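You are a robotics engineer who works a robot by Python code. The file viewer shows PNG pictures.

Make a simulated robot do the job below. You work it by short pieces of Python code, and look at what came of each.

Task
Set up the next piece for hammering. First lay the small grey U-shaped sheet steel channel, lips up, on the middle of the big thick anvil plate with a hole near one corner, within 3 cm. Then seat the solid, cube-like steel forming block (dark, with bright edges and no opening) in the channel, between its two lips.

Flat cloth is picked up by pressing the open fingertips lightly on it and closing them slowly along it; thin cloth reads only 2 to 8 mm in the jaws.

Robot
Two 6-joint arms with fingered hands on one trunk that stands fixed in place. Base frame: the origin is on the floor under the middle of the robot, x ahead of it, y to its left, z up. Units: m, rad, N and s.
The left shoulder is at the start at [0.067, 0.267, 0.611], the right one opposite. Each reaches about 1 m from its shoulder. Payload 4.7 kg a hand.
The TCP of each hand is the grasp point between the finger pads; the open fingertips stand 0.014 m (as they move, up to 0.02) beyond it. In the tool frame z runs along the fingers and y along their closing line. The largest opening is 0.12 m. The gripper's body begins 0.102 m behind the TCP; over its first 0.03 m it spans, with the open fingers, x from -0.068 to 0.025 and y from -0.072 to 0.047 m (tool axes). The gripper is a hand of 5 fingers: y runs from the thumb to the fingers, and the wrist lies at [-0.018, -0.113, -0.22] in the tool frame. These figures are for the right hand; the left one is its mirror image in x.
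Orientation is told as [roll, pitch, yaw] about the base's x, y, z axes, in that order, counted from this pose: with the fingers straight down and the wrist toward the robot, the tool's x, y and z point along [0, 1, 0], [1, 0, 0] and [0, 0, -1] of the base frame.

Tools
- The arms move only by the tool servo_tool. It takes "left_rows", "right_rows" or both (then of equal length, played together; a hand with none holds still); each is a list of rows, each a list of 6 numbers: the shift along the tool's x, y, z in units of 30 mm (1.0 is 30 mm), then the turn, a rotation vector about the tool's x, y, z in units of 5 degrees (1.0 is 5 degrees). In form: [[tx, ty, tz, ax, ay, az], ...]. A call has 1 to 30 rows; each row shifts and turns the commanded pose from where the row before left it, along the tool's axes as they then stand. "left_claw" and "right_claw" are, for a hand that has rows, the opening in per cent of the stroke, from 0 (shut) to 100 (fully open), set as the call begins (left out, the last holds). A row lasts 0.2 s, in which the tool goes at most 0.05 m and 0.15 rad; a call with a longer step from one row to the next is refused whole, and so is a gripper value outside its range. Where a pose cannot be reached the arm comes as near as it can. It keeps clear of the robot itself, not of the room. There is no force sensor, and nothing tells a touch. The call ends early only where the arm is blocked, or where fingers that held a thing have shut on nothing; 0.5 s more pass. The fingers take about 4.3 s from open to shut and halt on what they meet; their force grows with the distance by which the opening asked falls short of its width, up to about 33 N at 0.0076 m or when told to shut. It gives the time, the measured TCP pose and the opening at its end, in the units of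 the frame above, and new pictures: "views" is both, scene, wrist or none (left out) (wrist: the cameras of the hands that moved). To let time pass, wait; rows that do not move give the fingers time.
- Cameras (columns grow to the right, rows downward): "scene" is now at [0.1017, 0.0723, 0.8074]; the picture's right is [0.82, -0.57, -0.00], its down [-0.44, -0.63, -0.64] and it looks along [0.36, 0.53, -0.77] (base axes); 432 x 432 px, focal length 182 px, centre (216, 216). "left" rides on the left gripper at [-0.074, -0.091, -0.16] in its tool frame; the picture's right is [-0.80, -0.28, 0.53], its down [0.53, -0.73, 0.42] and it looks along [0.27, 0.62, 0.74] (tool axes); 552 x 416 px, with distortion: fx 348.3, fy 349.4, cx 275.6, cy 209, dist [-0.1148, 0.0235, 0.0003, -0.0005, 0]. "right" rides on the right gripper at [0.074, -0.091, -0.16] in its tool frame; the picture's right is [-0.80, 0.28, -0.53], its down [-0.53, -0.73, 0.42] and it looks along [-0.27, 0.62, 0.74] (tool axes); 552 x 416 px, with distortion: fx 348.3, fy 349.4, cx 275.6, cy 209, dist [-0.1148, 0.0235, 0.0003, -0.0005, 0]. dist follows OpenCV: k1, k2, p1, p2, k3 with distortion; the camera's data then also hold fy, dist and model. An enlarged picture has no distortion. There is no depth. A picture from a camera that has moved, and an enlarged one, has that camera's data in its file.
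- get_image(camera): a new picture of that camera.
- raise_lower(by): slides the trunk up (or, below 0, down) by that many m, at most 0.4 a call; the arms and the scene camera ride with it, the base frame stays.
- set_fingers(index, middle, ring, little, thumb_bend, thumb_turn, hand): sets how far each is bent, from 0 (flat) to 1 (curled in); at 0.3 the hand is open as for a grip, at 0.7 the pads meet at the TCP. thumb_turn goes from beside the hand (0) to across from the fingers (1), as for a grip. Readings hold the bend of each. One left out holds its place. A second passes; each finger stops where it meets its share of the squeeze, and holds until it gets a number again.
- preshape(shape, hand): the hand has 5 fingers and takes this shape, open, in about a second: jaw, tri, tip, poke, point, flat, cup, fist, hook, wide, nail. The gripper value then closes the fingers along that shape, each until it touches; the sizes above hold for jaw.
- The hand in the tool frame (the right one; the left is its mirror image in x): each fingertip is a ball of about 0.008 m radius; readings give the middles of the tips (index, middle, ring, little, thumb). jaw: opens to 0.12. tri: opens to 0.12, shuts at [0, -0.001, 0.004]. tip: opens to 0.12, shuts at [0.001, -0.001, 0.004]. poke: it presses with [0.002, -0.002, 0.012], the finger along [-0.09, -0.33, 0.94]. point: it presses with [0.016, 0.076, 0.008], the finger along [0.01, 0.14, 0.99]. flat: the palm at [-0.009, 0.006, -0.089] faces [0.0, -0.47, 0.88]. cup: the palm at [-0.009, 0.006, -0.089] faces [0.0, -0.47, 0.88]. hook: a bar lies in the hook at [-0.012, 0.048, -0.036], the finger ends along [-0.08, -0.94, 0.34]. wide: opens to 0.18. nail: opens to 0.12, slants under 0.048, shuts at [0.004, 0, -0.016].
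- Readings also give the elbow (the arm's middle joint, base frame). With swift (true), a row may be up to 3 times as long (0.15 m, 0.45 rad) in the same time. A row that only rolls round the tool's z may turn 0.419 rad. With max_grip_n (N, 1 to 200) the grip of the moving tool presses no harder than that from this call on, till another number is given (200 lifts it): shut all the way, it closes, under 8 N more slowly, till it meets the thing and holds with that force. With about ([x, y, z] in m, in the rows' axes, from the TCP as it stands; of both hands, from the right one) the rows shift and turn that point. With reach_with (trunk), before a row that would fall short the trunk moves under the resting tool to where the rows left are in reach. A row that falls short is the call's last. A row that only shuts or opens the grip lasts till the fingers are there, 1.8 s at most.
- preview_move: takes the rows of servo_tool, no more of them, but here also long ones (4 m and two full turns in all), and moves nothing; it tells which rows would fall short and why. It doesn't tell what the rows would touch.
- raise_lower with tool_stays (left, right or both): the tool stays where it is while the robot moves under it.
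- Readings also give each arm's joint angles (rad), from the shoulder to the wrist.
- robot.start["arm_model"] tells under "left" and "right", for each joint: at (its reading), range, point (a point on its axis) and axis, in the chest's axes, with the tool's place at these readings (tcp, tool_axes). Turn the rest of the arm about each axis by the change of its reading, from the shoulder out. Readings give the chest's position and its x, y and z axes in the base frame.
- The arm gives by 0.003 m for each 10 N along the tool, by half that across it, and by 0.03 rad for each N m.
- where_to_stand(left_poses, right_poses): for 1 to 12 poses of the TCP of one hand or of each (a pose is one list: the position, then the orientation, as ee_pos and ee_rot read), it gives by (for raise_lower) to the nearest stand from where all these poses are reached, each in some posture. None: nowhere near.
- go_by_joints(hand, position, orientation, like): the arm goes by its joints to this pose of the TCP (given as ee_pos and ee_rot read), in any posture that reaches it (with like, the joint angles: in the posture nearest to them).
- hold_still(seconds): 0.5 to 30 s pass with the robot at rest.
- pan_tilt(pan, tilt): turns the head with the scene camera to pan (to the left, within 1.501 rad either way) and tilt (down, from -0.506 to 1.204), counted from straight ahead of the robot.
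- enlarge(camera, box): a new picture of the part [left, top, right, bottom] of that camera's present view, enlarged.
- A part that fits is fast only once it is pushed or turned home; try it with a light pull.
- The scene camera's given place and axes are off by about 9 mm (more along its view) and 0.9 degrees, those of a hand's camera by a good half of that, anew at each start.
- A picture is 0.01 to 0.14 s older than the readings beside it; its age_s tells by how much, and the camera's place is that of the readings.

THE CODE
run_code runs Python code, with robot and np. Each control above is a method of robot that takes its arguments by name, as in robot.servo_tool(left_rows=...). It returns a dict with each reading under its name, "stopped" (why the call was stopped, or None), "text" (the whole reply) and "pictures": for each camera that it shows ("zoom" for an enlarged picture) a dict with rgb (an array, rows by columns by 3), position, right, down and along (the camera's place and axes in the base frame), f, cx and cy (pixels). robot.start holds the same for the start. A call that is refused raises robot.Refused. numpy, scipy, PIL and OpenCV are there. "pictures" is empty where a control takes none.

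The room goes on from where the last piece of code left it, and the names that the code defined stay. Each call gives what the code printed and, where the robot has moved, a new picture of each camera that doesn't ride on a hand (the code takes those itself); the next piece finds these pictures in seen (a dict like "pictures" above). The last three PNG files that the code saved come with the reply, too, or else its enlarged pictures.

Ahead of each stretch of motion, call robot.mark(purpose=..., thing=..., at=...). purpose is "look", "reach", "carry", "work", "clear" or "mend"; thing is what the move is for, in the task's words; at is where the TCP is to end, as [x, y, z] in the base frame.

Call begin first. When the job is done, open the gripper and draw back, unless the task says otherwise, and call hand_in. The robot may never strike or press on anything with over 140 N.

Request:
begin()

```text
The code runs in /workdir/runs/start0.
t: 0.0
left_ee_pos: [0.4861, 0.5144, 0.1963]
left_ee_rot: [-0.002, 0.002, 0.0]
left_finger_gap: 0.1196
left_shape: jaw
left_bend: [0.3, 0.3, 0.3, 0.3, 0.3, 0.97]
left_fingertips: [[-0.0073, 0.0673, 0.0037], [0.0126, 0.0684, 0.0052], [0.0331, 0.0684, 0.0001], [0.0512, 0.0669, -0.0227], [0.0009, -0.0691, 0.0034]]
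left_joint angles: [-0.119, 1.023, 0.0, 2.079, 0.77, -1.126, 0.438]
left_elbow: [0.0614, 0.6322, 0.3866]
right_ee_pos: [0.7235, 0.0017, 0.3862]
right_ee_rot: [0.0, 0.003, -0.001]
right_finger_gap: 0.1197
right_shape: jaw
right_bend: [0.3, 0.3, 0.3, 0.3, 0.3, 0.97]
right_fingertips: [[0.0069, 0.0684, 0.0045], [-0.0126, 0.0681, 0.0044], [-0.0335, 0.069, 0.0002], [-0.0514, 0.0673, -0.0219], [-0.0002, -0.0688, 0.0032]]
right_joint angles: [0.937, -0.26, 0.0, 1.599, -0.316, -1.855, 0.241]
right_elbow: [0.3987, -0.1029, 0.3725]
trunk travel left (down, up): [-0.088, 0.852]
chest position: [0.0014, 0.0006, 0.6115]
chest axes: [[1.0, -0.0002, -0.0041], [0.0002, 1.0, -0.0025], [0.0041, 0.0025, 1.0]]
head pan, tilt: [0.967, 0.869]
at 0 s; pictures: scene
```

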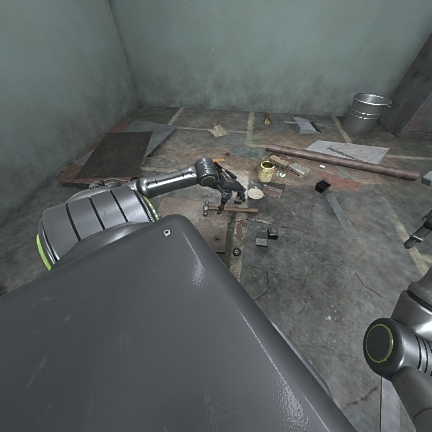

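```python
import json
from PIL import Image
print({k:v for k,v in robot.start.items() if k not in('pictures','text')})
p=robot.start['pictures']['scene']
print({k:v for k,v in p.items() if k!='rgb'})
z=robot.enlarge(camera='scene',box=[180,150,310,280])
print(z['text'])
Image.fromarray(z['pictures']['zoom']['rgb']).save('a.png')
z2=robot.enlarge(camera='scene',box=[220,200,292,272])
Image.fromarray(z2['pictures']['zoom']['rgb']).save('b.png')
l=robot.get_image(camera='left')
Image.fromarray(l['pictures']['left']['rgb']).save('c.png')
print(z['pictures']['zoom']['rgb'].shape)
```

```text
{'stopped': None, 't': 0.0, 'left_ee_pos': [0.4861, 0.5144, 0.1963], 'left_ee_rot': [-0.002, 0.002, 0.0], 'left_finger_gap': 0.1196, 'left_shape': 'jaw', 'left_bend': [0.3, 0.3, 0.3, 0.3, 0.3, 0.97], 'left_fingertips': [[-0.0073, 0.0673, 0.0037], [0.0126, 0.0684, 0.0052], [0.0331, 0.0684, 0.0001], [0.0512, 0.0669, -0.0227], [0.0009, -0.0691, 0.0034]], 'left_joint angles': [-0.119, 1.023, 0.0, 2.079, 0.77, -1.126, 0.438], 'left_elbow': [0.0614, 0.6322, 0.3866], 'right_ee_pos': [0.7235, 0.0017, 0.3862], 'right_ee_rot': [0.0, 0.003, -0.001], 'right_finger_gap': 0.1197, 'right_shape': 'jaw', 'right_bend': [0.3, 0.3, 0.3, 0.3, 0.3, 0.97], 'right_fingertips': [[0.0069, 0.0684, 0.0045], [-0.0126, 0.0681, 0.0044], [-0.0335, 0.069, 0.0002], [-0.0514, 0.0673, -0.0219], [-0.0002, -0.0688, 0.0032]], 'right_joint angles': [0.937, -0.26, 0.0, 1.599, -0.316, -1.855, 0.241], 'right_elbow': [0.3987, -0.1029, 0.3725], 'trunk travel left (down, up)': [-0.088, 0.852], 'chest position': [0.0014, 0.0006, 0.6115], 'chest axes': [[1.0, -0.0002, -0.0041], [0.0002, 1.0, -0.0025], [0.0041, 0.0025, 1.0]], 'head pan, tilt': [0.967, 0.869], 'arm_model': {'left': {'at': [-0.11921, 1.02311, 0.0, 2.07781, 0.77021, -1.12644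, 0.43755], 'range': [[-1.15192, 2.96706], [-0.40143, 2.56563], [0.0, 0.0], [0.03491, 2.51327], [-2.86234, 2.86234], [-2.00713, 2.00713], [-3.00197, 3.00197]], 'point': [[0.0675, 0.1898, 0.001], [0.0649, 0.2653, 0.0013], [0.0537, 0.3746, -0.0645], [0.0598, 0.6308, -0.2217], [0.168, 0.6155, -0.2219], [0.3699, 0.5305, -0.1878], [0.4033, 0.5306, -0.2315]], 'axis': [[0.0012, -0.9546, -0.2979], [0.9934, 0.0354, -0.1095], [0.0, 0.0, 0.0], [-0.0752, -0.52, -0.8508], [-0.9107, 0.3835, -0.1539], [-0.3369, -0.9047, -0.2608], [-0.6075, -0.0028, 0.7943]], 'slides': [False, False, False, False, False, False, False], 'tcp': [0.4849, 0.5134, -0.4073], 'tool_axes': [[0.0003, 1.0, 0.0037], [1.0, -0.0003, 0.0071], [0.0071, 0.0037, -1.0]]}, 'right': {'at': [0.93672, -0.26058, 0.0, 1.5982, -0.3159, -1.85476, 0.24173], 'range': [[-1.15192, 2.96706], [-0.40143, 2.56563], [0.0, 0.0], [0.03491, 2.51327], [-2.86234, 2.86234], [-2.00713, 2.00713], [-3.00197, 3.00197]], 'point': [[0.0675, -0.1928, 0.0], [0.0855, -0.2657, 0.0086], [0.1732, -0.2194, -0.0724], [0.397, -0.1038, -0.2365], [0.4792, -0.0683, -0.1739], [0.6056, -0.0182, 0.0011], [0.639, -0.018, -0.0426]], 'axis': [[-0.0012, -0.9561, 0.2932], [-0.5893, -0.2362, -0.7726], [0.0, 0.0, 0.0], [0.4285, -0.9021, -0.051], [0.5703, 0.2262, 0.7897], [0.1896, -0.9716, 0.1414], [0.6075, 0.0029, -0.7943]], 'slides': [False, False, False, False, False, False, False], 'tcp': [0.7206, 0.0005, -0.2183], 'tool_axes': [[0.0005, 1.0, 0.0041], [1.0, -0.0005, 0.0071], [0.0071, 0.0041, -1.0]]}}}
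{'position': array([0.1017, 0.0723, 0.8074]), 'right': array([ 0.8234, -0.5675, -0.002 ]), 'down': array([-0.4362, -0.6307, -0.6419]), 'along': array([ 0.363 ,  0.5294, -0.7668]), 'f': 181.5, 'cx': 216.0, 'cy': 216.0, 'age_s': 0.045}
3.32 times; it has an f, cx and cy of its own
(432, 432, 3)
at 0 s; pictures: a.png, b.png, c.png
```

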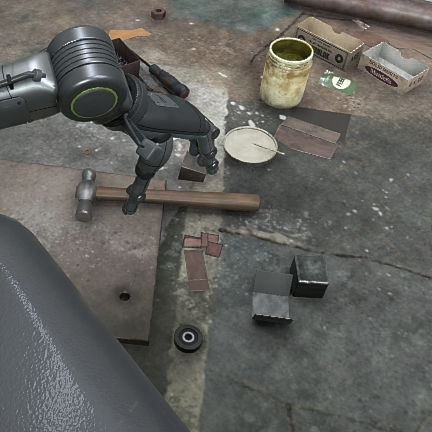

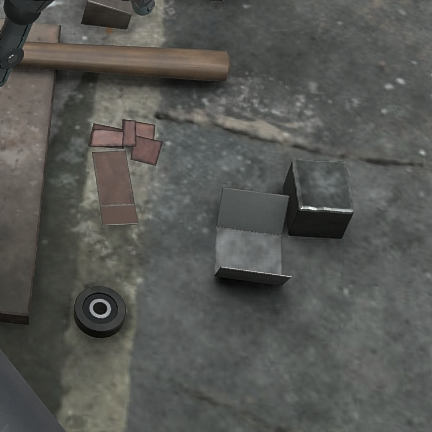

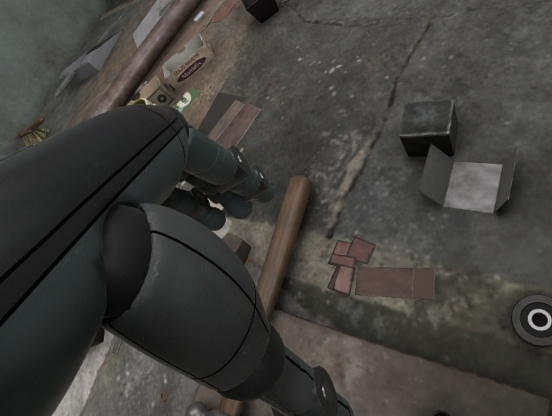

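```python
import cv2
def cam(p): return {k:v for k,v in p.items() if k!='rgb'}
def save(p,n,s=2):
    im=Image.fromarray(p['rgb']); im=im.resize((im.width*s,im.height*s),Image.LANCZOS); im.save(n)
zs=robot.enlarge(camera='scene',box=[248,218,284,254])['pictures']['zoom']
save(zs,'a.png')
zl=robot.enlarge(camera='left',box=[390,90,530,230])['pictures']['zoom']
save(zl,'b.png')
za=robot.enlarge(camera='scene',box=[150,180,250,280])['pictures']['zoom']
save(za,'c.png')
print(cam(zs),cam(zl),cam(za),cam(l['pictures']['left']),zl['rgb'].shape)
```

```text
{'position': array([0.1017, 0.0723, 0.8074]), 'right': array([ 0.8234, -0.5675, -0.002 ]), 'down': array([-0.4362, -0.6307, -0.6419]), 'along': array([ 0.363 ,  0.5294, -0.7668]), 'f': 2177.5, 'cx': -384.0, 'cy': -24.0, 'age_s': 0.045} {'position': array([0.3969, 0.4405, 0.3577]), 'right': array([-0.2808, -0.804 , -0.5241]), 'down': array([-0.7326,  0.5323, -0.4241]), 'along': array([ 0.62  ,  0.2649, -0.7385]), 'f': 965.0, 'cx': -265.8, 'cy': 355.4, 'age_s': 0.042} {'position': array([0.1017, 0.0723, 0.8074]), 'right': array([ 0.8234, -0.5675, -0.002 ]), 'down': array([-0.4362, -0.6307, -0.6419]), 'along': array([ 0.363 ,  0.5294, -0.7668]), 'f': 783.9, 'cx': 285.1, 'cy': 155.5, 'age_s': 0.045} {'position': array([0.3969, 0.4405, 0.3577]), 'right': array([-0.2808, -0.804 , -0.5241]), 'down': array([-0.7326,  0.5323, -0.4241]), 'along': array([ 0.62  ,  0.2649, -0.7385]), 'f': 348.3, 'cx': 275.6, 'cy': 209.0, 'fy': 349.4, 'dist': array([-0.1148,  0.0235,  0.0003, -0.0005,  0.    ]), 'model': 'radial', 'age_s': 0.042} (417, 552, 3)
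at 0 s; pictures: a.png, b.png, c.png
```

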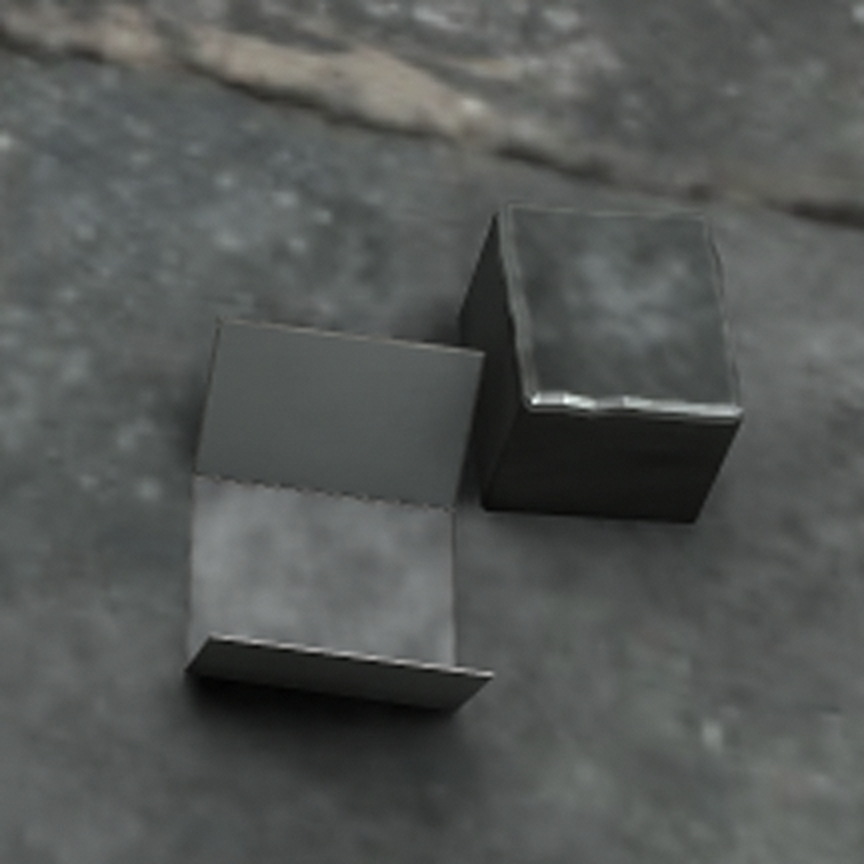

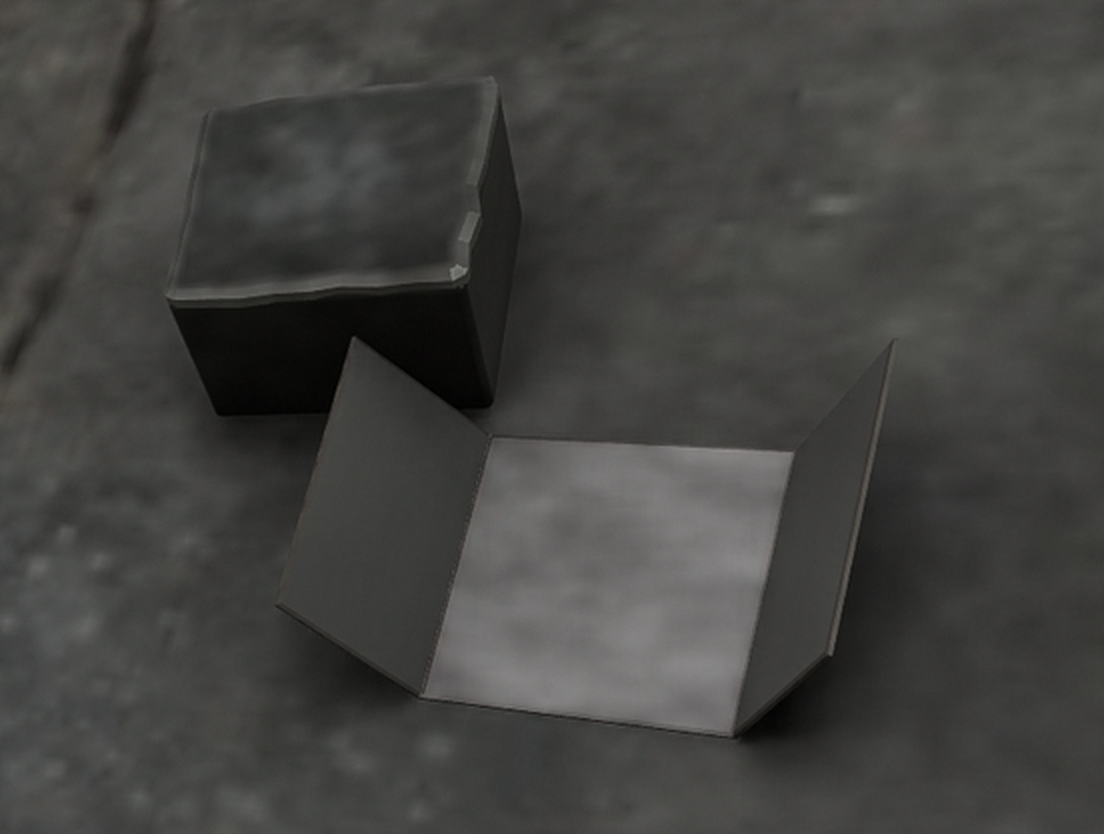

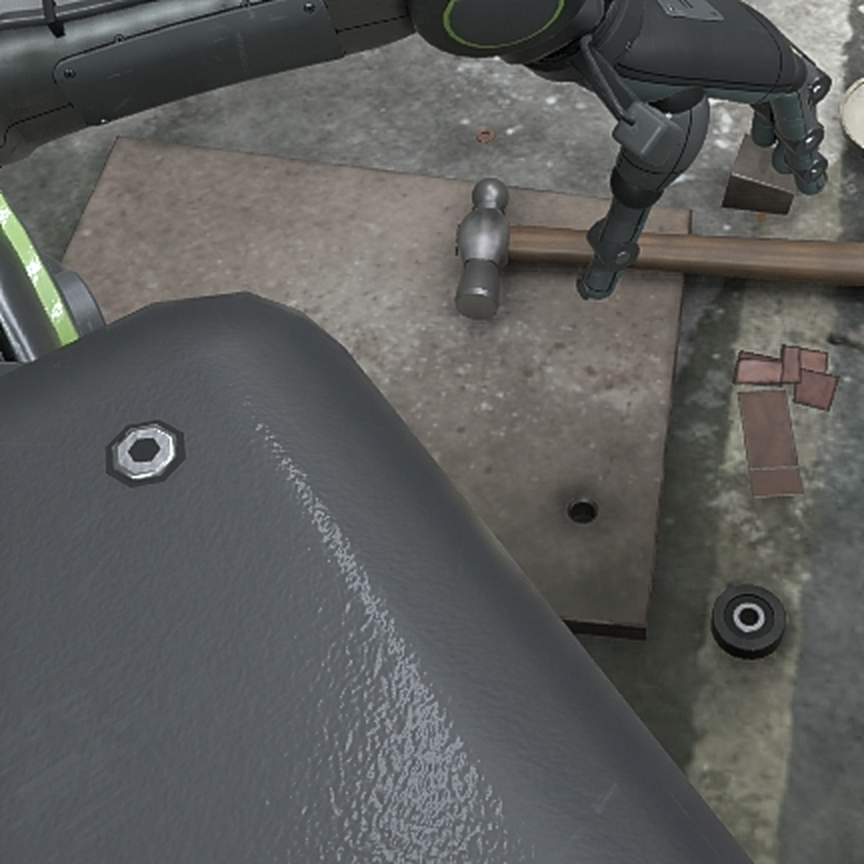

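```python
def ray(p,u,v):
    if 'dist' in p and p.get('dist') is not None:
        K=np.array([[p['f'],0,p['cx']],[0,p.get('fy',p['f']),p['cy']],[0,0,1]])
        x,y=cv2.undistortPoints(np.array([[[u,v]]],float),K,np.array(p['dist']))[0,0]
    else: x,y=(u-p['cx'])/p['f'],(v-p['cy'])/p['f']
    d=p['along']+x*p['right']+y*p['down']
    return np.array(p['position']),d/np.linalg.norm(d)
def onz(p,u,v,z=0,s=2):
    o,d=ray(p,u/s,v/s); return o+d*(z-o[2])/d[2]
def tri(*obs,s=2):
    A=np.zeros((3,3));b=np.zeros(3);rs=[]
    for p,u,v in obs:
        o,d=ray(p,u/s,v/s);M=np.eye(3)-np.outer(d,d);A+=M;b+=M@o;rs.append((o,M))
    X=np.linalg.solve(A,b)
    return X,[np.linalg.norm(M@(X-o)) for o,M in rs]
def proj(p,X):
    d=np.array(X)-p['position'];x,y,z=d@p['right'],d@p['down'],d@p['along']
    if 'dist' in p:
        K=np.array([[p['f'],0,p['cx']],[0,p.get('fy',p['f']),p['cy']],[0,0,1]])
        return cv2.projectPoints(np.array([[x,y,z]]),np.zeros(3),np.zeros(3),K,np.array(p['dist']))[0][0,0]
    return np.array([p['cx']+p['f']*x/z,p['cy']+p['f']*y/z])
np.set_printoptions(precision=4,suppress=True)
pairs={'farlip_L':((219,319),(277,604)),'farlip_R':((484,353),(353,338)),'farbase_L':((195,475),(421,696)),'farbase_R':((455,509),(491,436)),
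'nearlip_L':((211,636),(831,655)),'nearlip_R':((493,675),(894,340)),'nearbase_L':((187,671),(736,737)),'nearbase_R':((455,711),(794,453)),
'blk_farL':((503,206),(168,298)),'blk_farR':((708,213),(207,112)),'blk_nearL':((527,404),(468,282)),'blk_nearR':((743,414),(495,77)),'blk_b_nearL':((485,509),(492,406))}
for k,(a,b) in pairs.items():
    X,e=tri((zs,*a),(zl,*b)); print(k,X,np.round(e,4),onz(zs,*a),onz(zl,*b))
for z_ in (0.0,0.015,0.02,0.03):
    print(z_,[onz(za,*q,z_) for q in [(118,137),(691,210),(646,627),(646,639),(582,511)]])
```

```text
farlip_L [0.5913 0.4042 0.0232] [0.0001 0.0001] [0.6058 0.414  0.    ] [0.6047 0.4017 0.    ]
farlip_R [0.6314 0.364  0.0252] [0.0001 0.0001] [0.6483 0.3734 0.    ] [0.6493 0.3582 0.    ]
farbase_L [ 0.5779  0.39   -0.0101] [0.0007 0.0007] [0.5728 0.3861 0.    ] [0.5722 0.3915 0.    ]
farbase_R [ 0.6176  0.3499 -0.0076] [0.0006 0.0006] [0.6135 0.3473 0.    ] [0.6123 0.3518 0.    ]
nearlip_L [0.5314 0.3444 0.0276] [0.001 0.001] [ 0.5478  0.3539 -0.    ] [0.5414 0.3367 0.    ]
nearlip_R [0.5722 0.3043 0.0285] [0.0008 0.0008] [0.5904 0.3128 0.    ] [0.5865 0.2928 0.    ]
nearbase_L [ 0.5416  0.3538 -0.0095] [0.0011 0.0011] [0.5377 0.3505 0.    ] [0.5368 0.3564 0.    ]
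nearbase_R [ 0.5826  0.314  -0.0096] [0.0005 0.0005] [0.5776 0.3112 0.    ] [0.5772 0.3174 0.    ]
blk_farL [0.6568 0.3864 0.0346] [0.0002 0.0002] [0.6814 0.4003 0.    ] [0.6851 0.3806 0.    ]
blk_farR [0.69   0.3581 0.0378] [0.0001 0.0001] [0.7187 0.3721 0.    ] [0.7246 0.3484 0.    ]
blk_nearL [0.6219 0.3455 0.0353] [0.0005 0.0005] [0.6463 0.3581 0.    ] [0.6459 0.3351 0.    ]
blk_nearR [0.657  0.3171 0.0369] [0.0002 0.0002] [0.6838 0.3289 0.    ] [0.6867 0.303  0.    ]
blk_b_nearL [ 0.623   0.346  -0.0073] [0.0005 0.0005] [0.6189 0.3436 0.    ] [0.618 0.348 0.   ]
0.0 [array([ 0.3038,  0.9588, -0.    ]), array([0.6075, 0.6579, 0.    ]), array([0.3854, 0.41  , 0.    ]), array([ 0.3808,  0.4038, -0.    ]), array([0.4   , 0.4953, 0.    ])]
0.015 [array([0.3   , 0.9423, 0.015 ]), array([0.5981, 0.6471, 0.015 ]), array([0.3801, 0.4037, 0.015 ]), array([0.3756, 0.3976, 0.015 ]), array([0.3945, 0.4875, 0.015 ])]
0.02 [array([0.2987, 0.9369, 0.02  ]), array([0.595 , 0.6434, 0.02  ]), array([0.3783, 0.4016, 0.02  ]), array([0.3739, 0.3956, 0.02  ]), array([0.3926, 0.4849, 0.02  ])]
0.03 [array([0.2962, 0.9259, 0.03  ]), array([0.5887, 0.6362, 0.03  ]), array([0.3748, 0.3974, 0.03  ]), array([0.3705, 0.3915, 0.03  ]), array([0.3889, 0.4796, 0.03  ])]
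at 0 s; pictures: none, as the robot has not moved
```

```python
from scipy.spatial.transform import Rotation as Rot, Slerp
R0=np.array([[0,1,0],[1,0,0],[0,0,-1]],float).T
def Rof(rpy): return Rot.from_euler('xyz',rpy).as_matrix()@R0
def rows_from(poses,p,R):
    out=[]
    for q,S in poses:
        t=R.T@(q-p)/0.03; w=Rot.from_matrix(R.T@S).as_rotvec()/np.radians(5)
        out.append([float(x) for x in (*t,*w)]); p,R=q,S
    return out
d=np.radians
print('hammer',[onz(za,*q,0.03) for q in [(478,315),(490,180),(457,240),(864,262)]])
p0=np.array(robot.start['left_ee_pos']);Rs=Rof(robot.start['left_ee_rot'])
for pos,yaws in (([0.575,0.3515,0.033],[44]),([0.652,0.352,0.03],[49]),([0.34,0.67,0.045],[-20,0,10,20,44,80,90,100,110,134])):
    for y in yaws:
        r=robot.where_to_stand(left_poses=[pos+[0,0,d(y)]])
        pv=robot.preview_move(left_rows=rows_from([(np.array(pos),Rof([0,0,d(y)]))],p0,Rs))
        print(pos,y,r['text'],'|',pv['text'])
```

```text
hammer [array([0.4189, 0.6401, 0.03  ]), array([0.4913, 0.7386, 0.03  ]), array([0.4425, 0.7036, 0.03  ]), array([0.6542, 0.533 , 0.03  ])]
[0.575, 0.3515, 0.033] 44 by: 0.2 | left hand would fall short: row 1 (row 1: the arm would meet the robot's body; short by 0.038 m and 0.122 rad; the last pose is in reach with the trunk moved by 0.15 m; with reach_with the robot looks for a place from which the rows are in reach)
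left fingertips at the last pose, as now bent (base frame): [[0.629, 0.394, 0.031], [0.615, 0.408, 0.03], [0.602, 0.423, 0.035], [0.588, 0.435, 0.057], [0.526, 0.304, 0.032]]
[0.652, 0.352, 0.03] 49 by: 0.0 | every row is in reach
left fingertips at the last pose, as now bent (base frame): [[0.702, 0.399, 0.028], [0.687, 0.412, 0.027], [0.673, 0.426, 0.032], [0.658, 0.436, 0.054], [0.607, 0.3, 0.029]]
[0.34, 0.67, 0.045] -20 by: 0.0 | every row is in reach
left fingertips at the last pose, as now bent (base frame): [[0.402, 0.64, 0.043], [0.409, 0.659, 0.042], [0.417, 0.678, 0.047], [0.421, 0.695, 0.069], [0.276, 0.694, 0.044]]
[0.34, 0.67, 0.045] 0 by: 0.0 | every row is in reach
left fingertips at the last pose, as now bent (base frame): [[0.408, 0.663, 0.043], [0.409, 0.683, 0.042], [0.41, 0.703, 0.047], [0.407, 0.721, 0.069], [0.271, 0.67, 0.044]]
[0.34, 0.67, 0.045] 10 by: 0.0 | every row is in reach
left fingertips at the last pose, as now bent (base frame): [[0.409, 0.675, 0.043], [0.405, 0.695, 0.042], [0.403, 0.715, 0.047], [0.398, 0.732, 0.069], [0.273, 0.658, 0.044]]
[0.34, 0.67, 0.045] 20 by: 0.0 | every row is in reach
left fingertips at the last pose, as now bent (base frame): [[0.407, 0.687, 0.043], [0.4, 0.706, 0.042], [0.394, 0.725, 0.047], [0.386, 0.741, 0.069], [0.276, 0.647, 0.044]]
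[0.34, 0.67, 0.045] 44 by: 0.0 | every row is in reach
left fingertips at the last pose, as now bent (base frame): [[0.394, 0.712, 0.043], [0.38, 0.727, 0.042], [0.367, 0.742, 0.047], [0.353, 0.753, 0.069], [0.291, 0.622, 0.044]]
[0.34, 0.67, 0.045] 80 by: 0.0 | every row is in reach
left fingertips at the last pose, as now bent (base frame): [[0.359, 0.736, 0.043], [0.34, 0.739, 0.042], [0.32, 0.744, 0.047], [0.302, 0.745, 0.069], [0.328, 0.602, 0.044]]
[0.34, 0.67, 0.045] 90 by: 0.0 | every row is in reach
left fingertips at the last pose, as now bent (base frame): [[0.348, 0.738, 0.043], [0.328, 0.738, 0.042], [0.308, 0.739, 0.047], [0.289, 0.737, 0.069], [0.34, 0.601, 0.044]]
[0.34, 0.67, 0.045] 100 by: 0.0 | every row is in reach
left fingertips at the last pose, as now bent (base frame): [[0.336, 0.738, 0.043], [0.316, 0.735, 0.042], [0.296, 0.732, 0.047], [0.279, 0.727, 0.069], [0.352, 0.602, 0.044]]
[0.34, 0.67, 0.045] 110 by: 0.0 | every row is in reach
left fingertips at the last pose, as now bent (base frame): [[0.324, 0.736, 0.043], [0.305, 0.73, 0.042], [0.286, 0.724, 0.047], [0.27, 0.716, 0.069], [0.364, 0.605, 0.044]]
[0.34, 0.67, 0.045] 134 by: 0.0 | every row is in reach
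left fingertips at the last pose, as now bent (base frame): [[0.298, 0.724, 0.043], [0.284, 0.71, 0.042], [0.269, 0.697, 0.047], [0.257, 0.683, 0.069], [0.388, 0.62, 0.044]]
at 0 s; pictures: scene
```

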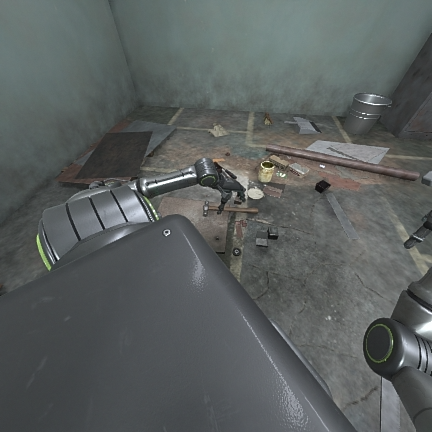

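```python
for yc,yb in ((0,90),(10,100),(-10,80),(90,0),(100,10)):
    P=[[0.575,0.3515,0.033,0,0,d(44)],[0.575,0.3515,0.13,0,0,d(44)],[0.652,0.352,0.03,0,0,d(49)],[0.652,0.352,0.13,0,0,d(49)],
       [0.34,0.67,0.045,0,0,d(yc)],[0.34,0.67,0.14,0,0,d(yc)],[0.34,0.67,0.045,0,0,d(yb)],[0.34,0.67,0.14,0,0,d(yb)]]
    print(yc,yb,robot.where_to_stand(left_poses=P)['text'])
for P in ([0.575,0.3515,0.13,0,0,d(44)],[0.575,0.3515,0.08,0,0,d(44)],[0.652,0.352,0.13,0,0,d(49)]):
    print(P,robot.where_to_stand(left_poses=[P])['text'])
from scipy.optimize import least_squares
M=robot.start['arm_model']['left']
def fk(q):
    T=np.eye(4);pts=[]
    for i in range(7):
        a=np.array(M['axis'][i]);pt=np.array(M['point'][i]);pts.append(T[:3,:3]@pt+T[:3,3])
        if np.linalg.norm(a)<.5: continue
        Ri=Rot.from_rotvec(a/np.linalg.norm(a)*(q[i]-M['at'][i])).as_matrix();Ti=np.eye(4);Ti[:3,:3]=Ri;Ti[:3,3]=pt-Ri@pt;T=T@Ti
    return T[:3,:3]@np.array(M['tcp'])+T[:3,3],T[:3,:3]@np.array(M['tool_axes']).T,pts
idx=[0,1,3,4,5,6]
def ik(pos,R,h,q0):
    c=np.array([0.0014,0.0006,0.6115+h-0.006])
    def f(x):
        q=np.zeros(7);q[idx]=x;p,S,_=fk(q)
        return np.r_[p+c-pos,0.3*Rot.from_matrix(S.T@R).as_rotvec()]
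    rg=np.array(M['range'])[idx]
    s=least_squares(f,np.clip(np.array(q0)[idx],rg[:,0]+1e-4,rg[:,1]-1e-4),bounds=(rg[:,0],rg[:,1]));q=np.zeros(7);q[idx]=s.x
    return q,np.linalg.norm(s.fun),fk(q)[2][3]+c
for h in (0,0.1,0.2,0.25,0.3):
    print('h',h)
    for pos,y in (([0.575,0.3515,0.033],44),([0.575,0.3515,0.13],44),([0.652,0.352,0.03],49),([0.34,0.67,0.045],0),([0.34,0.67,0.045],90)):
        q,e,el=ik(np.array(pos),Rof([0,0,d(y)]),h,M['at']);print('  ',pos,y,q.round(2),round(e,4),el.round(3))
```

```text
0 90 by: None
10 100 by: None
-10 80 by: None
90 0 by: None
100 10 by: None
[0.575, 0.3515, 0.13, 0, 0, np.float64(0.767944870877505)] by: 0.2
[0.575, 0.3515, 0.08, 0, 0, np.float64(0.767944870877505)] by: 0.2
[0.652, 0.352, 0.13, 0, 0, np.float64(0.8552113334772214)] by: 0.0
h 0
   [0.575, 0.3515, 0.033] 44 [ 0.13  0.08  0.    1.74 -0.37 -1.41  0.79] 0.0 [0.16  0.3   0.189]
   [0.575, 0.3515, 0.13] 44 [ 0.2   0.13  0.    1.95 -0.33 -1.69  0.71] 0.0 [0.192 0.316 0.199]
   [0.652, 0.352, 0.03] 49 [ 0.32  0.11  0.    1.47 -0.4  -1.39  0.93] 0.0 [0.239 0.302 0.214]
   [0.34, 0.67, 0.045] 0 [-0.49  1.05  0.    1.62  1.2  -0.5  -0.2 ] 0.0 [-0.058  0.629  0.416]
   [0.34, 0.67, 0.045] 90 [-0.26  0.78  0.    1.82  0.13 -1.58  1.69] 0.0 [-0.002  0.567  0.31 ]
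h 0.1
   [0.575, 0.3515, 0.033] 44 [ 0.12  0.06  0.    1.45 -0.43 -1.13  0.91] 0.0 [0.155 0.292 0.288]
   [0.575, 0.3515, 0.13] 44 [ 0.13  0.08  0.    1.73 -0.37 -1.4   0.79] 0.0 [0.159 0.3   0.289]
   [0.652, 0.352, 0.03] 49 [ 0.33  0.09  0.    1.15 -0.46 -1.11  1.08] 0.0 [0.243 0.294 0.315]
   [0.34, 0.67, 0.045] 0 [-0.35  0.83  0.    1.34  1.31 -0.5  -0.59] 0.0 [-0.034  0.579  0.432]
   [0.34, 0.67, 0.045] 90 [-0.21  0.62  0.    1.55 -0.03 -1.35  1.64] 0.0 [0.012 0.513 0.361]
h 0.2
   [0.575, 0.3515, 0.033] 44 [ 0.19  0.06  0.    1.04 -0.54 -0.84  1.12] 0.0 [0.185 0.289 0.394]
   [0.575, 0.3515, 0.13] 44 [ 0.12  0.06  0.    1.43 -0.43 -1.12  0.91] 0.0 [0.156 0.292 0.388]
   [0.652, 0.352, 0.03] 49 [ 0.47  0.08  0.    0.59 -0.63 -0.76  1.38] 0.0 [0.298 0.283 0.442]
   [0.34, 0.67, 0.045] 0 [-0.18  0.68  0.    0.92  1.65 -0.48 -1.16] 0.0 [0.028 0.535 0.476]
   [0.34, 0.67, 0.045] 90 [-0.11  0.5   0.    1.17 -0.16 -1.07  1.67] 0.0 [0.053 0.472 0.432]
h 0.25
   [0.575, 0.3515, 0.033] 44 [ 0.28  0.06  0.    0.72 -0.68 -0.66  1.32] 0.0 [0.224 0.287 0.457]
   [0.575, 0.3515, 0.13] 44 [ 0.15  0.06  0.    1.25 -0.47 -0.98  1.  ] 0.0 [0.166 0.29  0.44 ]
   [0.652, 0.352, 0.03] 49 [ 0.6   0.08  0.    0.17 -0.87 -0.53  1.72] 0.0212 [0.346 0.274 0.524]
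   [0.34, 0.67, 0.045] 0 [-0.02  0.62  0.    0.54  1.98 -0.53 -1.63] 0.0 [0.092 0.514 0.509]
   [0.34, 0.67, 0.045] 90 [-0.03  0.46  0.    0.91 -0.24 -0.9   1.72] 0.0 [0.09  0.455 0.473]
h 0.3
   [0.575, 0.3515, 0.033] 44 [ 0.48  0.07  0.    0.17 -1.11 -0.43  1.88] 0.0132 [0.303 0.277 0.544]
   [0.575, 0.3515, 0.13] 44 [ 0.19  0.06  0.    1.02 -0.55 -0.83  1.13] 0.0 [0.187 0.289 0.495]
   [0.652, 0.352, 0.03] 49 [ 0.56  0.08  0.    0.17 -0.95 -0.48  1.8 ] 0.0598 [0.331 0.276 0.563]
   [0.34, 0.67, 0.045] 0 [ 0.13  0.57  0.    0.17  2.25 -0.58 -2.02] 0.0245 [0.159 0.493 0.555]
   [0.34, 0.67, 0.045] 90 [ 0.13  0.42  0.    0.47 -0.38 -0.64  1.87] 0.0 [0.162 0.438 0.525]
at 0 s; pictures: scene
```

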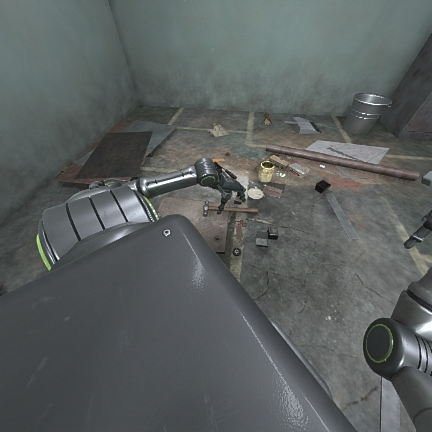

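```python
ch=[0.575,0.3515,0.033,0,0,d(44)]
for P in ([0.652,0.352,0.03,0,0,d(49)],[0.652,0.352,0.13,0,0,d(49)],[0.34,0.67,0.045,0,0,0],[0.34,0.67,0.045,0,0,d(20)],[0.34,0.67,0.045,0,0,d(90)],[0.34,0.67,0.045,0,0,d(110)]):
    print(np.round(P,2),robot.where_to_stand(left_poses=[ch,P])['text'])
for ly in (0,-5,-8,-12,5):
  for lx in (0,-8,8):
    S=Rof([0,0,d(44)])@Rot.from_rotvec([d(lx),d(ly),0]).as_matrix()
    pv=robot.preview_move(left_rows=rows_from([(np.array([0.575,0.3515,0.13]),S),(np.array([0.575,0.3515,0.033]),S)],p0,Rs))
    print(lx,ly,S[:,2],pv['text'].split('\n')[0], ik(np.array([0.575,0.3515,0.033]),S,0,M['at'])[2])
```

```text
[0.65 0.35 0.03 0.   0.   0.86] by: None
[0.65 0.35 0.13 0.   0.   0.86] by: 0.2
[0.34 0.67 0.04 0.   0.   0.  ] by: 0.2
[0.34 0.67 0.04 0.   0.   0.35] by: 0.2
[0.34 0.67 0.04 0.   0.   1.57] by: 0.2
[0.34 0.67 0.04 0.   0.   1.92] by: 0.2
0 0 [ 0.  0. -1.] left hand would fall short: row 1, 2 (row 1: the arm would meet the robot's body; short by 0.004 m and 0.017 rad; the last pose is in reach with the trunk moved by 0.15 m; with reach_with the robot looks for a place from which the rows are in reach) [0.16   0.3001 0.1892]
-8 0 [ 0.1001  0.0967 -0.9903] left hand would fall short: row 1, 2 (row 1: the arm would meet the robot's body; short by 0.032 m and 0.122 rad; the last pose is in reach with the trunk moved by 0.15 m; with reach_with the robot looks for a place from which the rows are in reach) [0.1363 0.273  0.1837]
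8 0 [-0.1001 -0.0967 -0.9903] every row is in reach [0.1841 0.327  0.1981]
0 -5 [ 0.0605 -0.0627 -0.9962] left hand would fall short: row 2 (row 2: the arm would meet the robot's body; short by 0.086 m and 0.0 rad; the last pose is in reach with the trunk moved by 0.15 m; with reach_with the robot looks for a place from which the rows are in reach) [0.1464 0.3124 0.1878]
-8 -5 [ 0.1603  0.0341 -0.9865] left hand would fall short: row 1, 2 (row 1: the arm would meet the robot's body; short by 0.026 m and 0.105 rad; the last pose is in reach with the trunk moved by 0.15 m; with reach_with the robot looks for a place from which the rows are in reach) [0.1234 0.2844 0.1823]
8 -5 [-0.0396 -0.159  -0.9865] every row is in reach [0.17   0.3399 0.1967]
0 -8 [ 0.0967 -0.1001 -0.9903] left hand would fall short: row 2 (row 2: the arm would meet the robot's body; short by 0.073 m and 0.0 rad; the last pose is in reach with the trunk moved by 0.15 m; with reach_with the robot looks for a place from which the rows are in reach) [0.1382 0.3197 0.1873]
-8 -8 [ 0.1962 -0.0034 -0.9806] left hand would fall short: row 1, 2 (row 1: the arm would meet the robot's body; short by 0.022 m and 0.087 rad; the last pose is in reach with the trunk moved by 0.15 m; with reach_with the robot looks for a place from which the rows are in reach) [0.1157 0.2914 0.1817]
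8 -8 [-0.0034 -0.1962 -0.9806] every row is in reach [0.1613 0.3476 0.1962]
0 -12 [ 0.1444 -0.1496 -0.9781] left hand would fall short: row 2 (row 2: the arm would meet the robot's body; short by 0.055 m and 0.0 rad; the last pose is in reach with the trunk moved by 0.15 m; with reach_with the robot looks for a place from which the rows are in reach) [0.1271 0.3295 0.1871]
-8 -12 [ 0.2433 -0.0531 -0.9685] left hand would fall short: row 1, 2 (row 1: the arm would meet the robot's body; short by 0.018 m and 0.07 rad; the last pose is in reach with the trunk moved by 0.15 m; with reach_with the robot looks for a place from which the rows are in reach) [0.1053 0.3007 0.1814]
8 -12 [ 0.0446 -0.245  -0.9685] every row is in reach [0.1496 0.3575 0.1959]
0 5 [-0.0605  0.0627 -0.9962] left hand would fall short: row 1, 2 (row 1: the arm would meet the robot's body; short by 0.011 m and 0.035 rad; the last pose is in reach with the trunk moved by 0.15 m; with reach_with the robot looks for a place from which the rows are in reach) [0.1732 0.288  0.1914]
-8 5 [ 0.0396  0.159  -0.9865] left hand would fall short: row 1, 2 (row 1: the arm would meet the robot's body; short by 0.038 m and 0.14 rad; the last pose is in reach with the trunk moved by 0.15 m; with reach_with the robot looks for a place from which the rows are in reach) [0.1489 0.262  0.1857]
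8 5 [-0.1603 -0.0341 -0.9865] every row is in reach [0.1977 0.3142 0.2002]
at 0 s; pictures: scene
```

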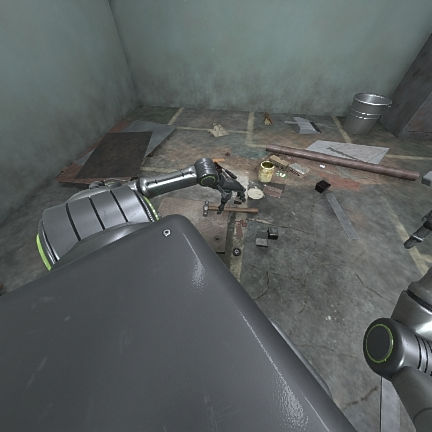

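```python
def zoom(c,box): return robot.enlarge(camera=c,box=[float(x) for x in box])['pictures']['zoom']
cA=zoom('scene',[146,178,182,214]);cB=zoom('scene',[212,186,248,222]);cC=zoom('scene',[208,230,244,266])
save(cA,'a.png');save(cB,'b.png');save(cC,'c.png')
L0=l['pictures']['left'];S0=robot.start['pictures']['scene']
zl_edge=zoom('left',[250,200,552,416])
```

```text
at 0 s; pictures: a.png, b.png, c.png
```

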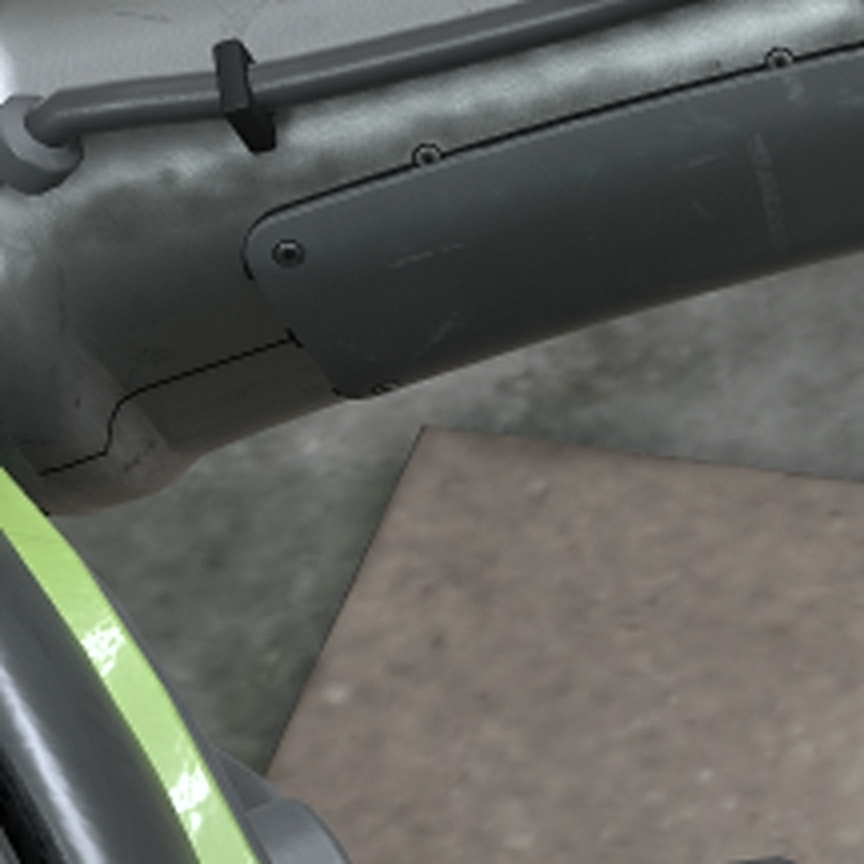

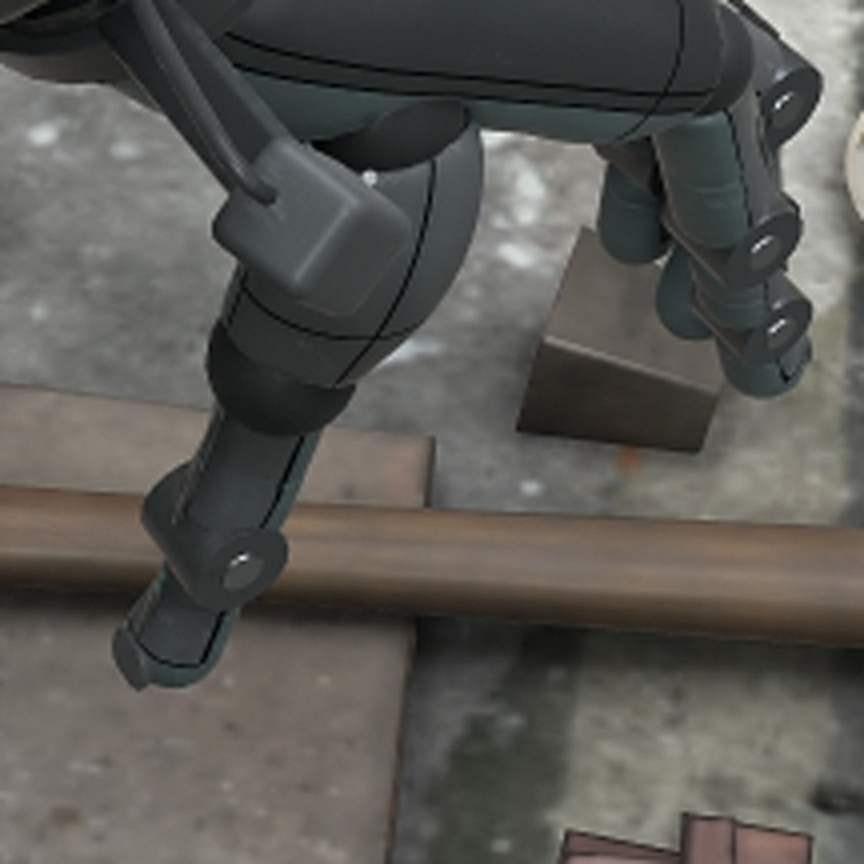

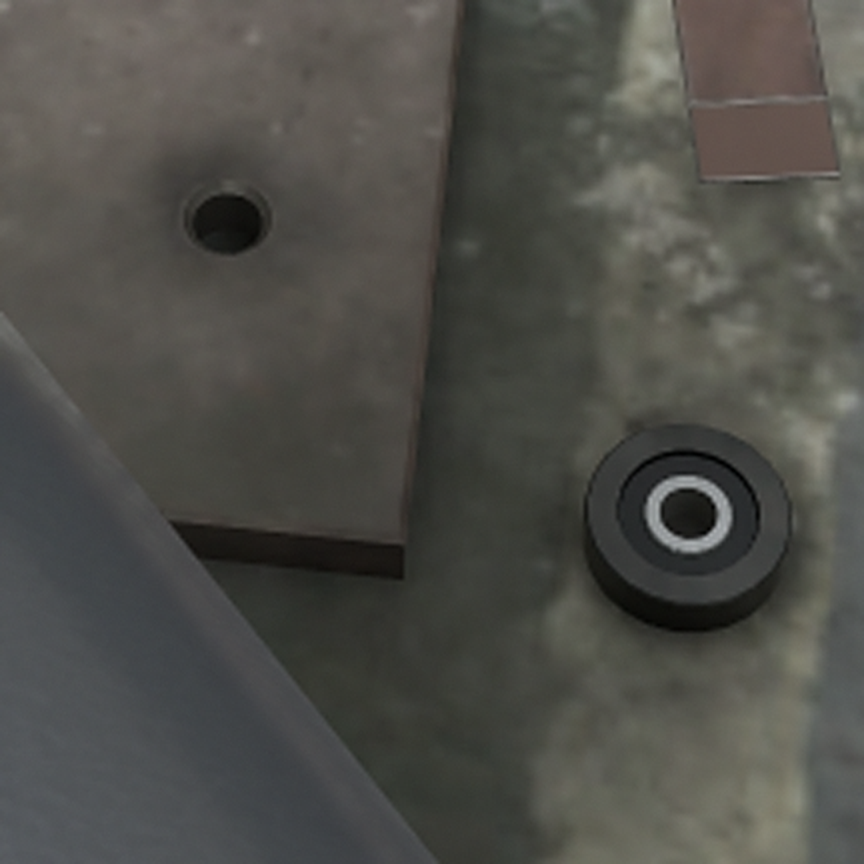

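```python
Cb=onz(cC,404,579,0)
for t in (0.012,0.014,0.016,0.018,0.02):
    A=onz(cA,423,425,t);B=onz(cB,435,437,t);C=onz(cC,405,544,t);A2=onz(cA,268,775,t);C2=onz(cC,172,520,t)
    print(t,A,B,C,Cb,'mid',(A+C)/2,np.linalg.norm(A-B),np.linalg.norm(C-B),[np.degrees(np.arctan2(*(u-v)[[1,0]])).round(1) for u,v in((A,B),(C2,C),(B,C),(A,A2))])
save(zoom('scene',[304,168,340,204]),'a.png')
save(zoom('left',[220,0,300,60]),'b.png')
save(robot.get_image(camera='right')['pictures']['right'],'c.png')
```

```text
0.012 [0.3011 0.9471 0.012 ] [0.6012 0.6494 0.012 ] [0.3813 0.4043 0.012 ] [0.3805 0.4029 0.    ] mid [0.3412 0.6757 0.012 ] 0.42265051945441606 0.32934938152767507 [np.float64(135.2), np.float64(138.8), np.float64(48.1), np.float64(48.4)]
0.014 [0.3006 0.9449 0.014 ] [0.5999 0.648  0.014 ] [0.3806 0.4034 0.014 ] [0.3805 0.4029 0.    ] mid [0.3406 0.6741 0.014 ] 0.4215877824178198 0.3285212462962752 [np.float64(135.2), np.float64(138.8), np.float64(48.1), np.float64(48.4)]
0.016 [0.3001 0.9427 0.016 ] [0.5987 0.6465 0.016 ] [0.3799 0.4026 0.016 ] [0.3805 0.4029 0.    ] mid [0.34   0.6726 0.016 ] 0.42052504538122315 0.3276931110648754 [np.float64(135.2), np.float64(138.8), np.float64(48.1), np.float64(48.4)]
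0.018 [0.2996 0.9405 0.018 ] [0.5974 0.6451 0.018 ] [0.3792 0.4018 0.018 ] [0.3805 0.4029 0.    ] mid [0.3394 0.6711 0.018 ] 0.41946230834462667 0.3268649758334758 [np.float64(135.2), np.float64(138.8), np.float64(48.1), np.float64(48.4)]
0.02 [0.2991 0.9383 0.02  ] [0.5962 0.6436 0.02  ] [0.3784 0.4009 0.02  ] [0.3805 0.4029 0.    ] mid [0.3388 0.6696 0.02  ] 0.4183995713080302 0.326036840602076 [np.float64(135.2), np.float64(138.8), np.float64(48.1), np.float64(48.4)]
at 0 s; pictures: a.png, b.png, c.png
```

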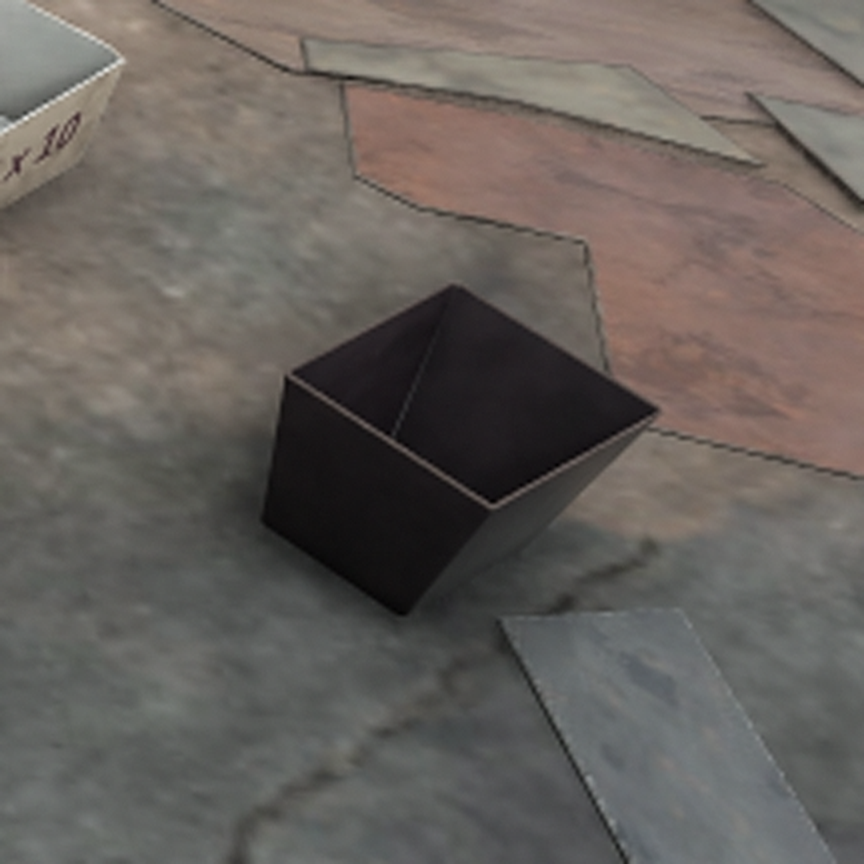

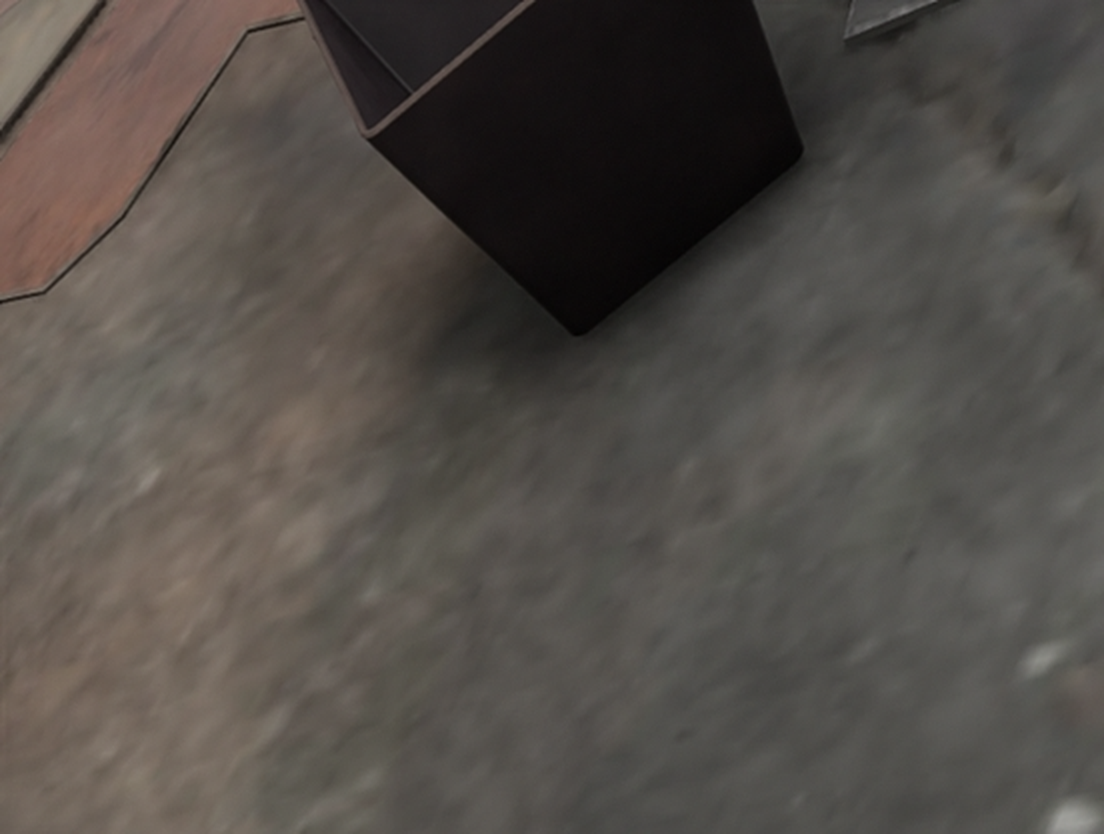

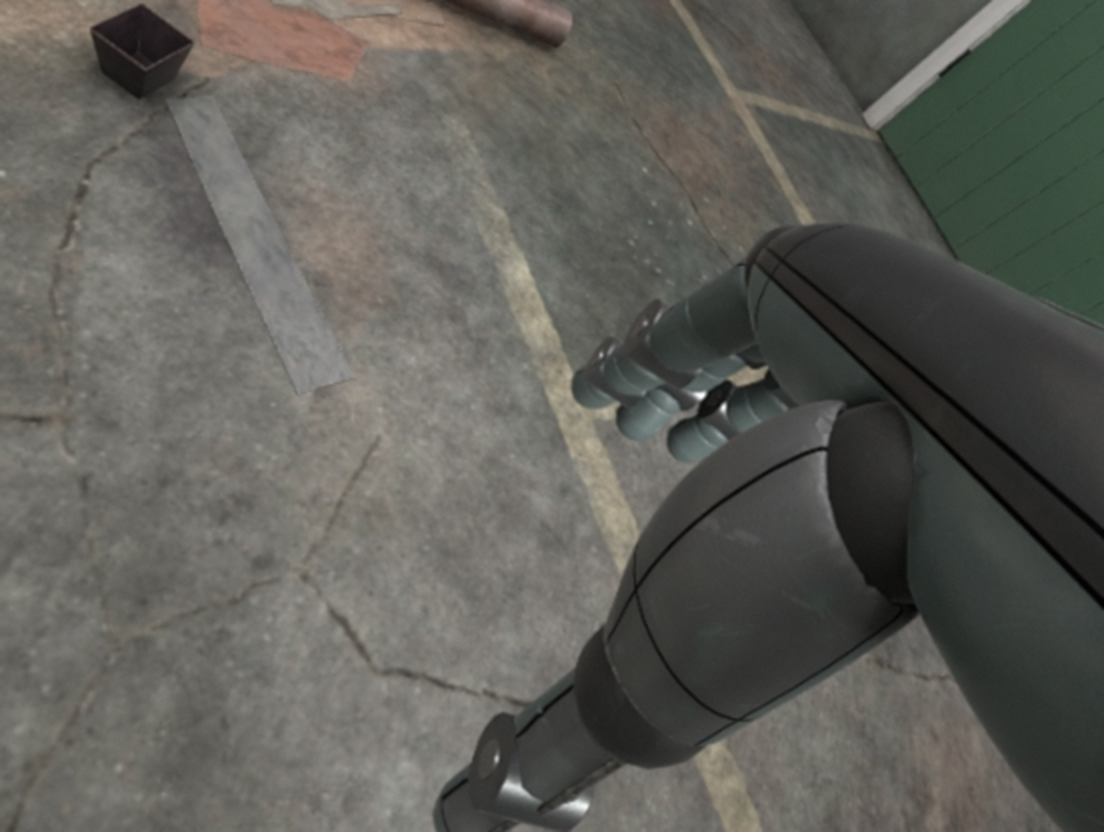

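```python
def show(r):
    print({k:r[k] for k in ('stopped','t','left_ee_pos','left_ee_rot','left_finger_gap','left_bend','left_fingertips','left_joint angles','chest position') if k in r})
def path(p,R,wps,R1,v=0.04,w=0.12,ease=True,nmin=2,rot_span=(0,1)):
    """smooth path through a Bezier of control points wps (last = goal)"""
    from math import comb
    C=np.array([p]+[np.array(x,float) for x in wps]);n=len(C)-1
    u=np.linspace(0,1,400);P=sum(comb(n,i)*(u**i*(1-u)**(n-i))[:,None]*C[i] for i in range(n+1))
    s=np.r_[0,np.cumsum(np.linalg.norm(np.diff(P,axis=0),axis=1))];Ltot=s[-1]
    ang=Rot.from_matrix(R.T@R1).magnitude()/(rot_span[1]-rot_span[0])
    k=1.35 if ease else 1
    N=max(nmin,int(np.ceil(k*max(Ltot/v,ang/w))))
    t=(np.arange(N)+.5)/N;vel=np.minimum(1,np.minimum(t,1-t)/0.25) if ease else np.ones(N)
    f=np.cumsum(vel)/vel.sum()
    sl=Slerp([0,1],Rot.from_matrix([R,R1]))
    return [(np.array([np.interp(x*Ltot,s,P[:,j]) for j in range(3)]),sl(np.clip((x-rot_span[0])/(rot_span[1]-rot_span[0]),0,1)).as_matrix()) for x in f]
def cur(r): return np.array(r['left_ee_pos']),Rof(r['left_ee_rot'])
robot.mark(purpose='reach',thing='sheet steel channel',at=[0.577,0.3495,0.033])
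r=robot.raise_lower(by=0.16,tool_stays='left');show(r)
p,R=cur(r)
G=Rof([0,0,d(45)])
print(robot.preview_move(left_rows=rows_from([(np.array([0.577,0.3495,0.10]),G),(np.array([0.577,0.3495,0.03]),G),(np.array([0.577,0.3495,0.13]),G),(np.array([0.652,0.352,0.028]),Rof([0,0,d(49)]))],p,R))['text'])
```

```text
{'stopped': None, 't': 3.0, 'left_ee_pos': [0.4861, 0.5134, 0.1966], 'left_ee_rot': [-0.002, 0.002, 0.0], 'left_finger_gap': 0.1196, 'left_bend': [0.3, 0.3, 0.3, 0.3, 0.3, 0.97], 'left_fingertips': [[-0.0073, 0.0673, 0.0037], [0.0126, 0.0684, 0.0052], [0.0331, 0.0684, 0.0001], [0.0512, 0.0669, -0.0227], [0.0009, -0.0691, 0.0034]], 'left_joint angles': [-0.138, 0.686, 0.0, 1.761, 0.625, -0.941, 0.098], 'chest position': [0.0034, 0.0012, 0.7706]}
every row is in reach
left fingertips at the last pose, as now bent (base frame): [[0.702, 0.4, 0.026], [0.687, 0.413, 0.025], [0.673, 0.427, 0.03], [0.658, 0.437, 0.052], [0.607, 0.301, 0.026]]
at 3 s; pictures: scene
```

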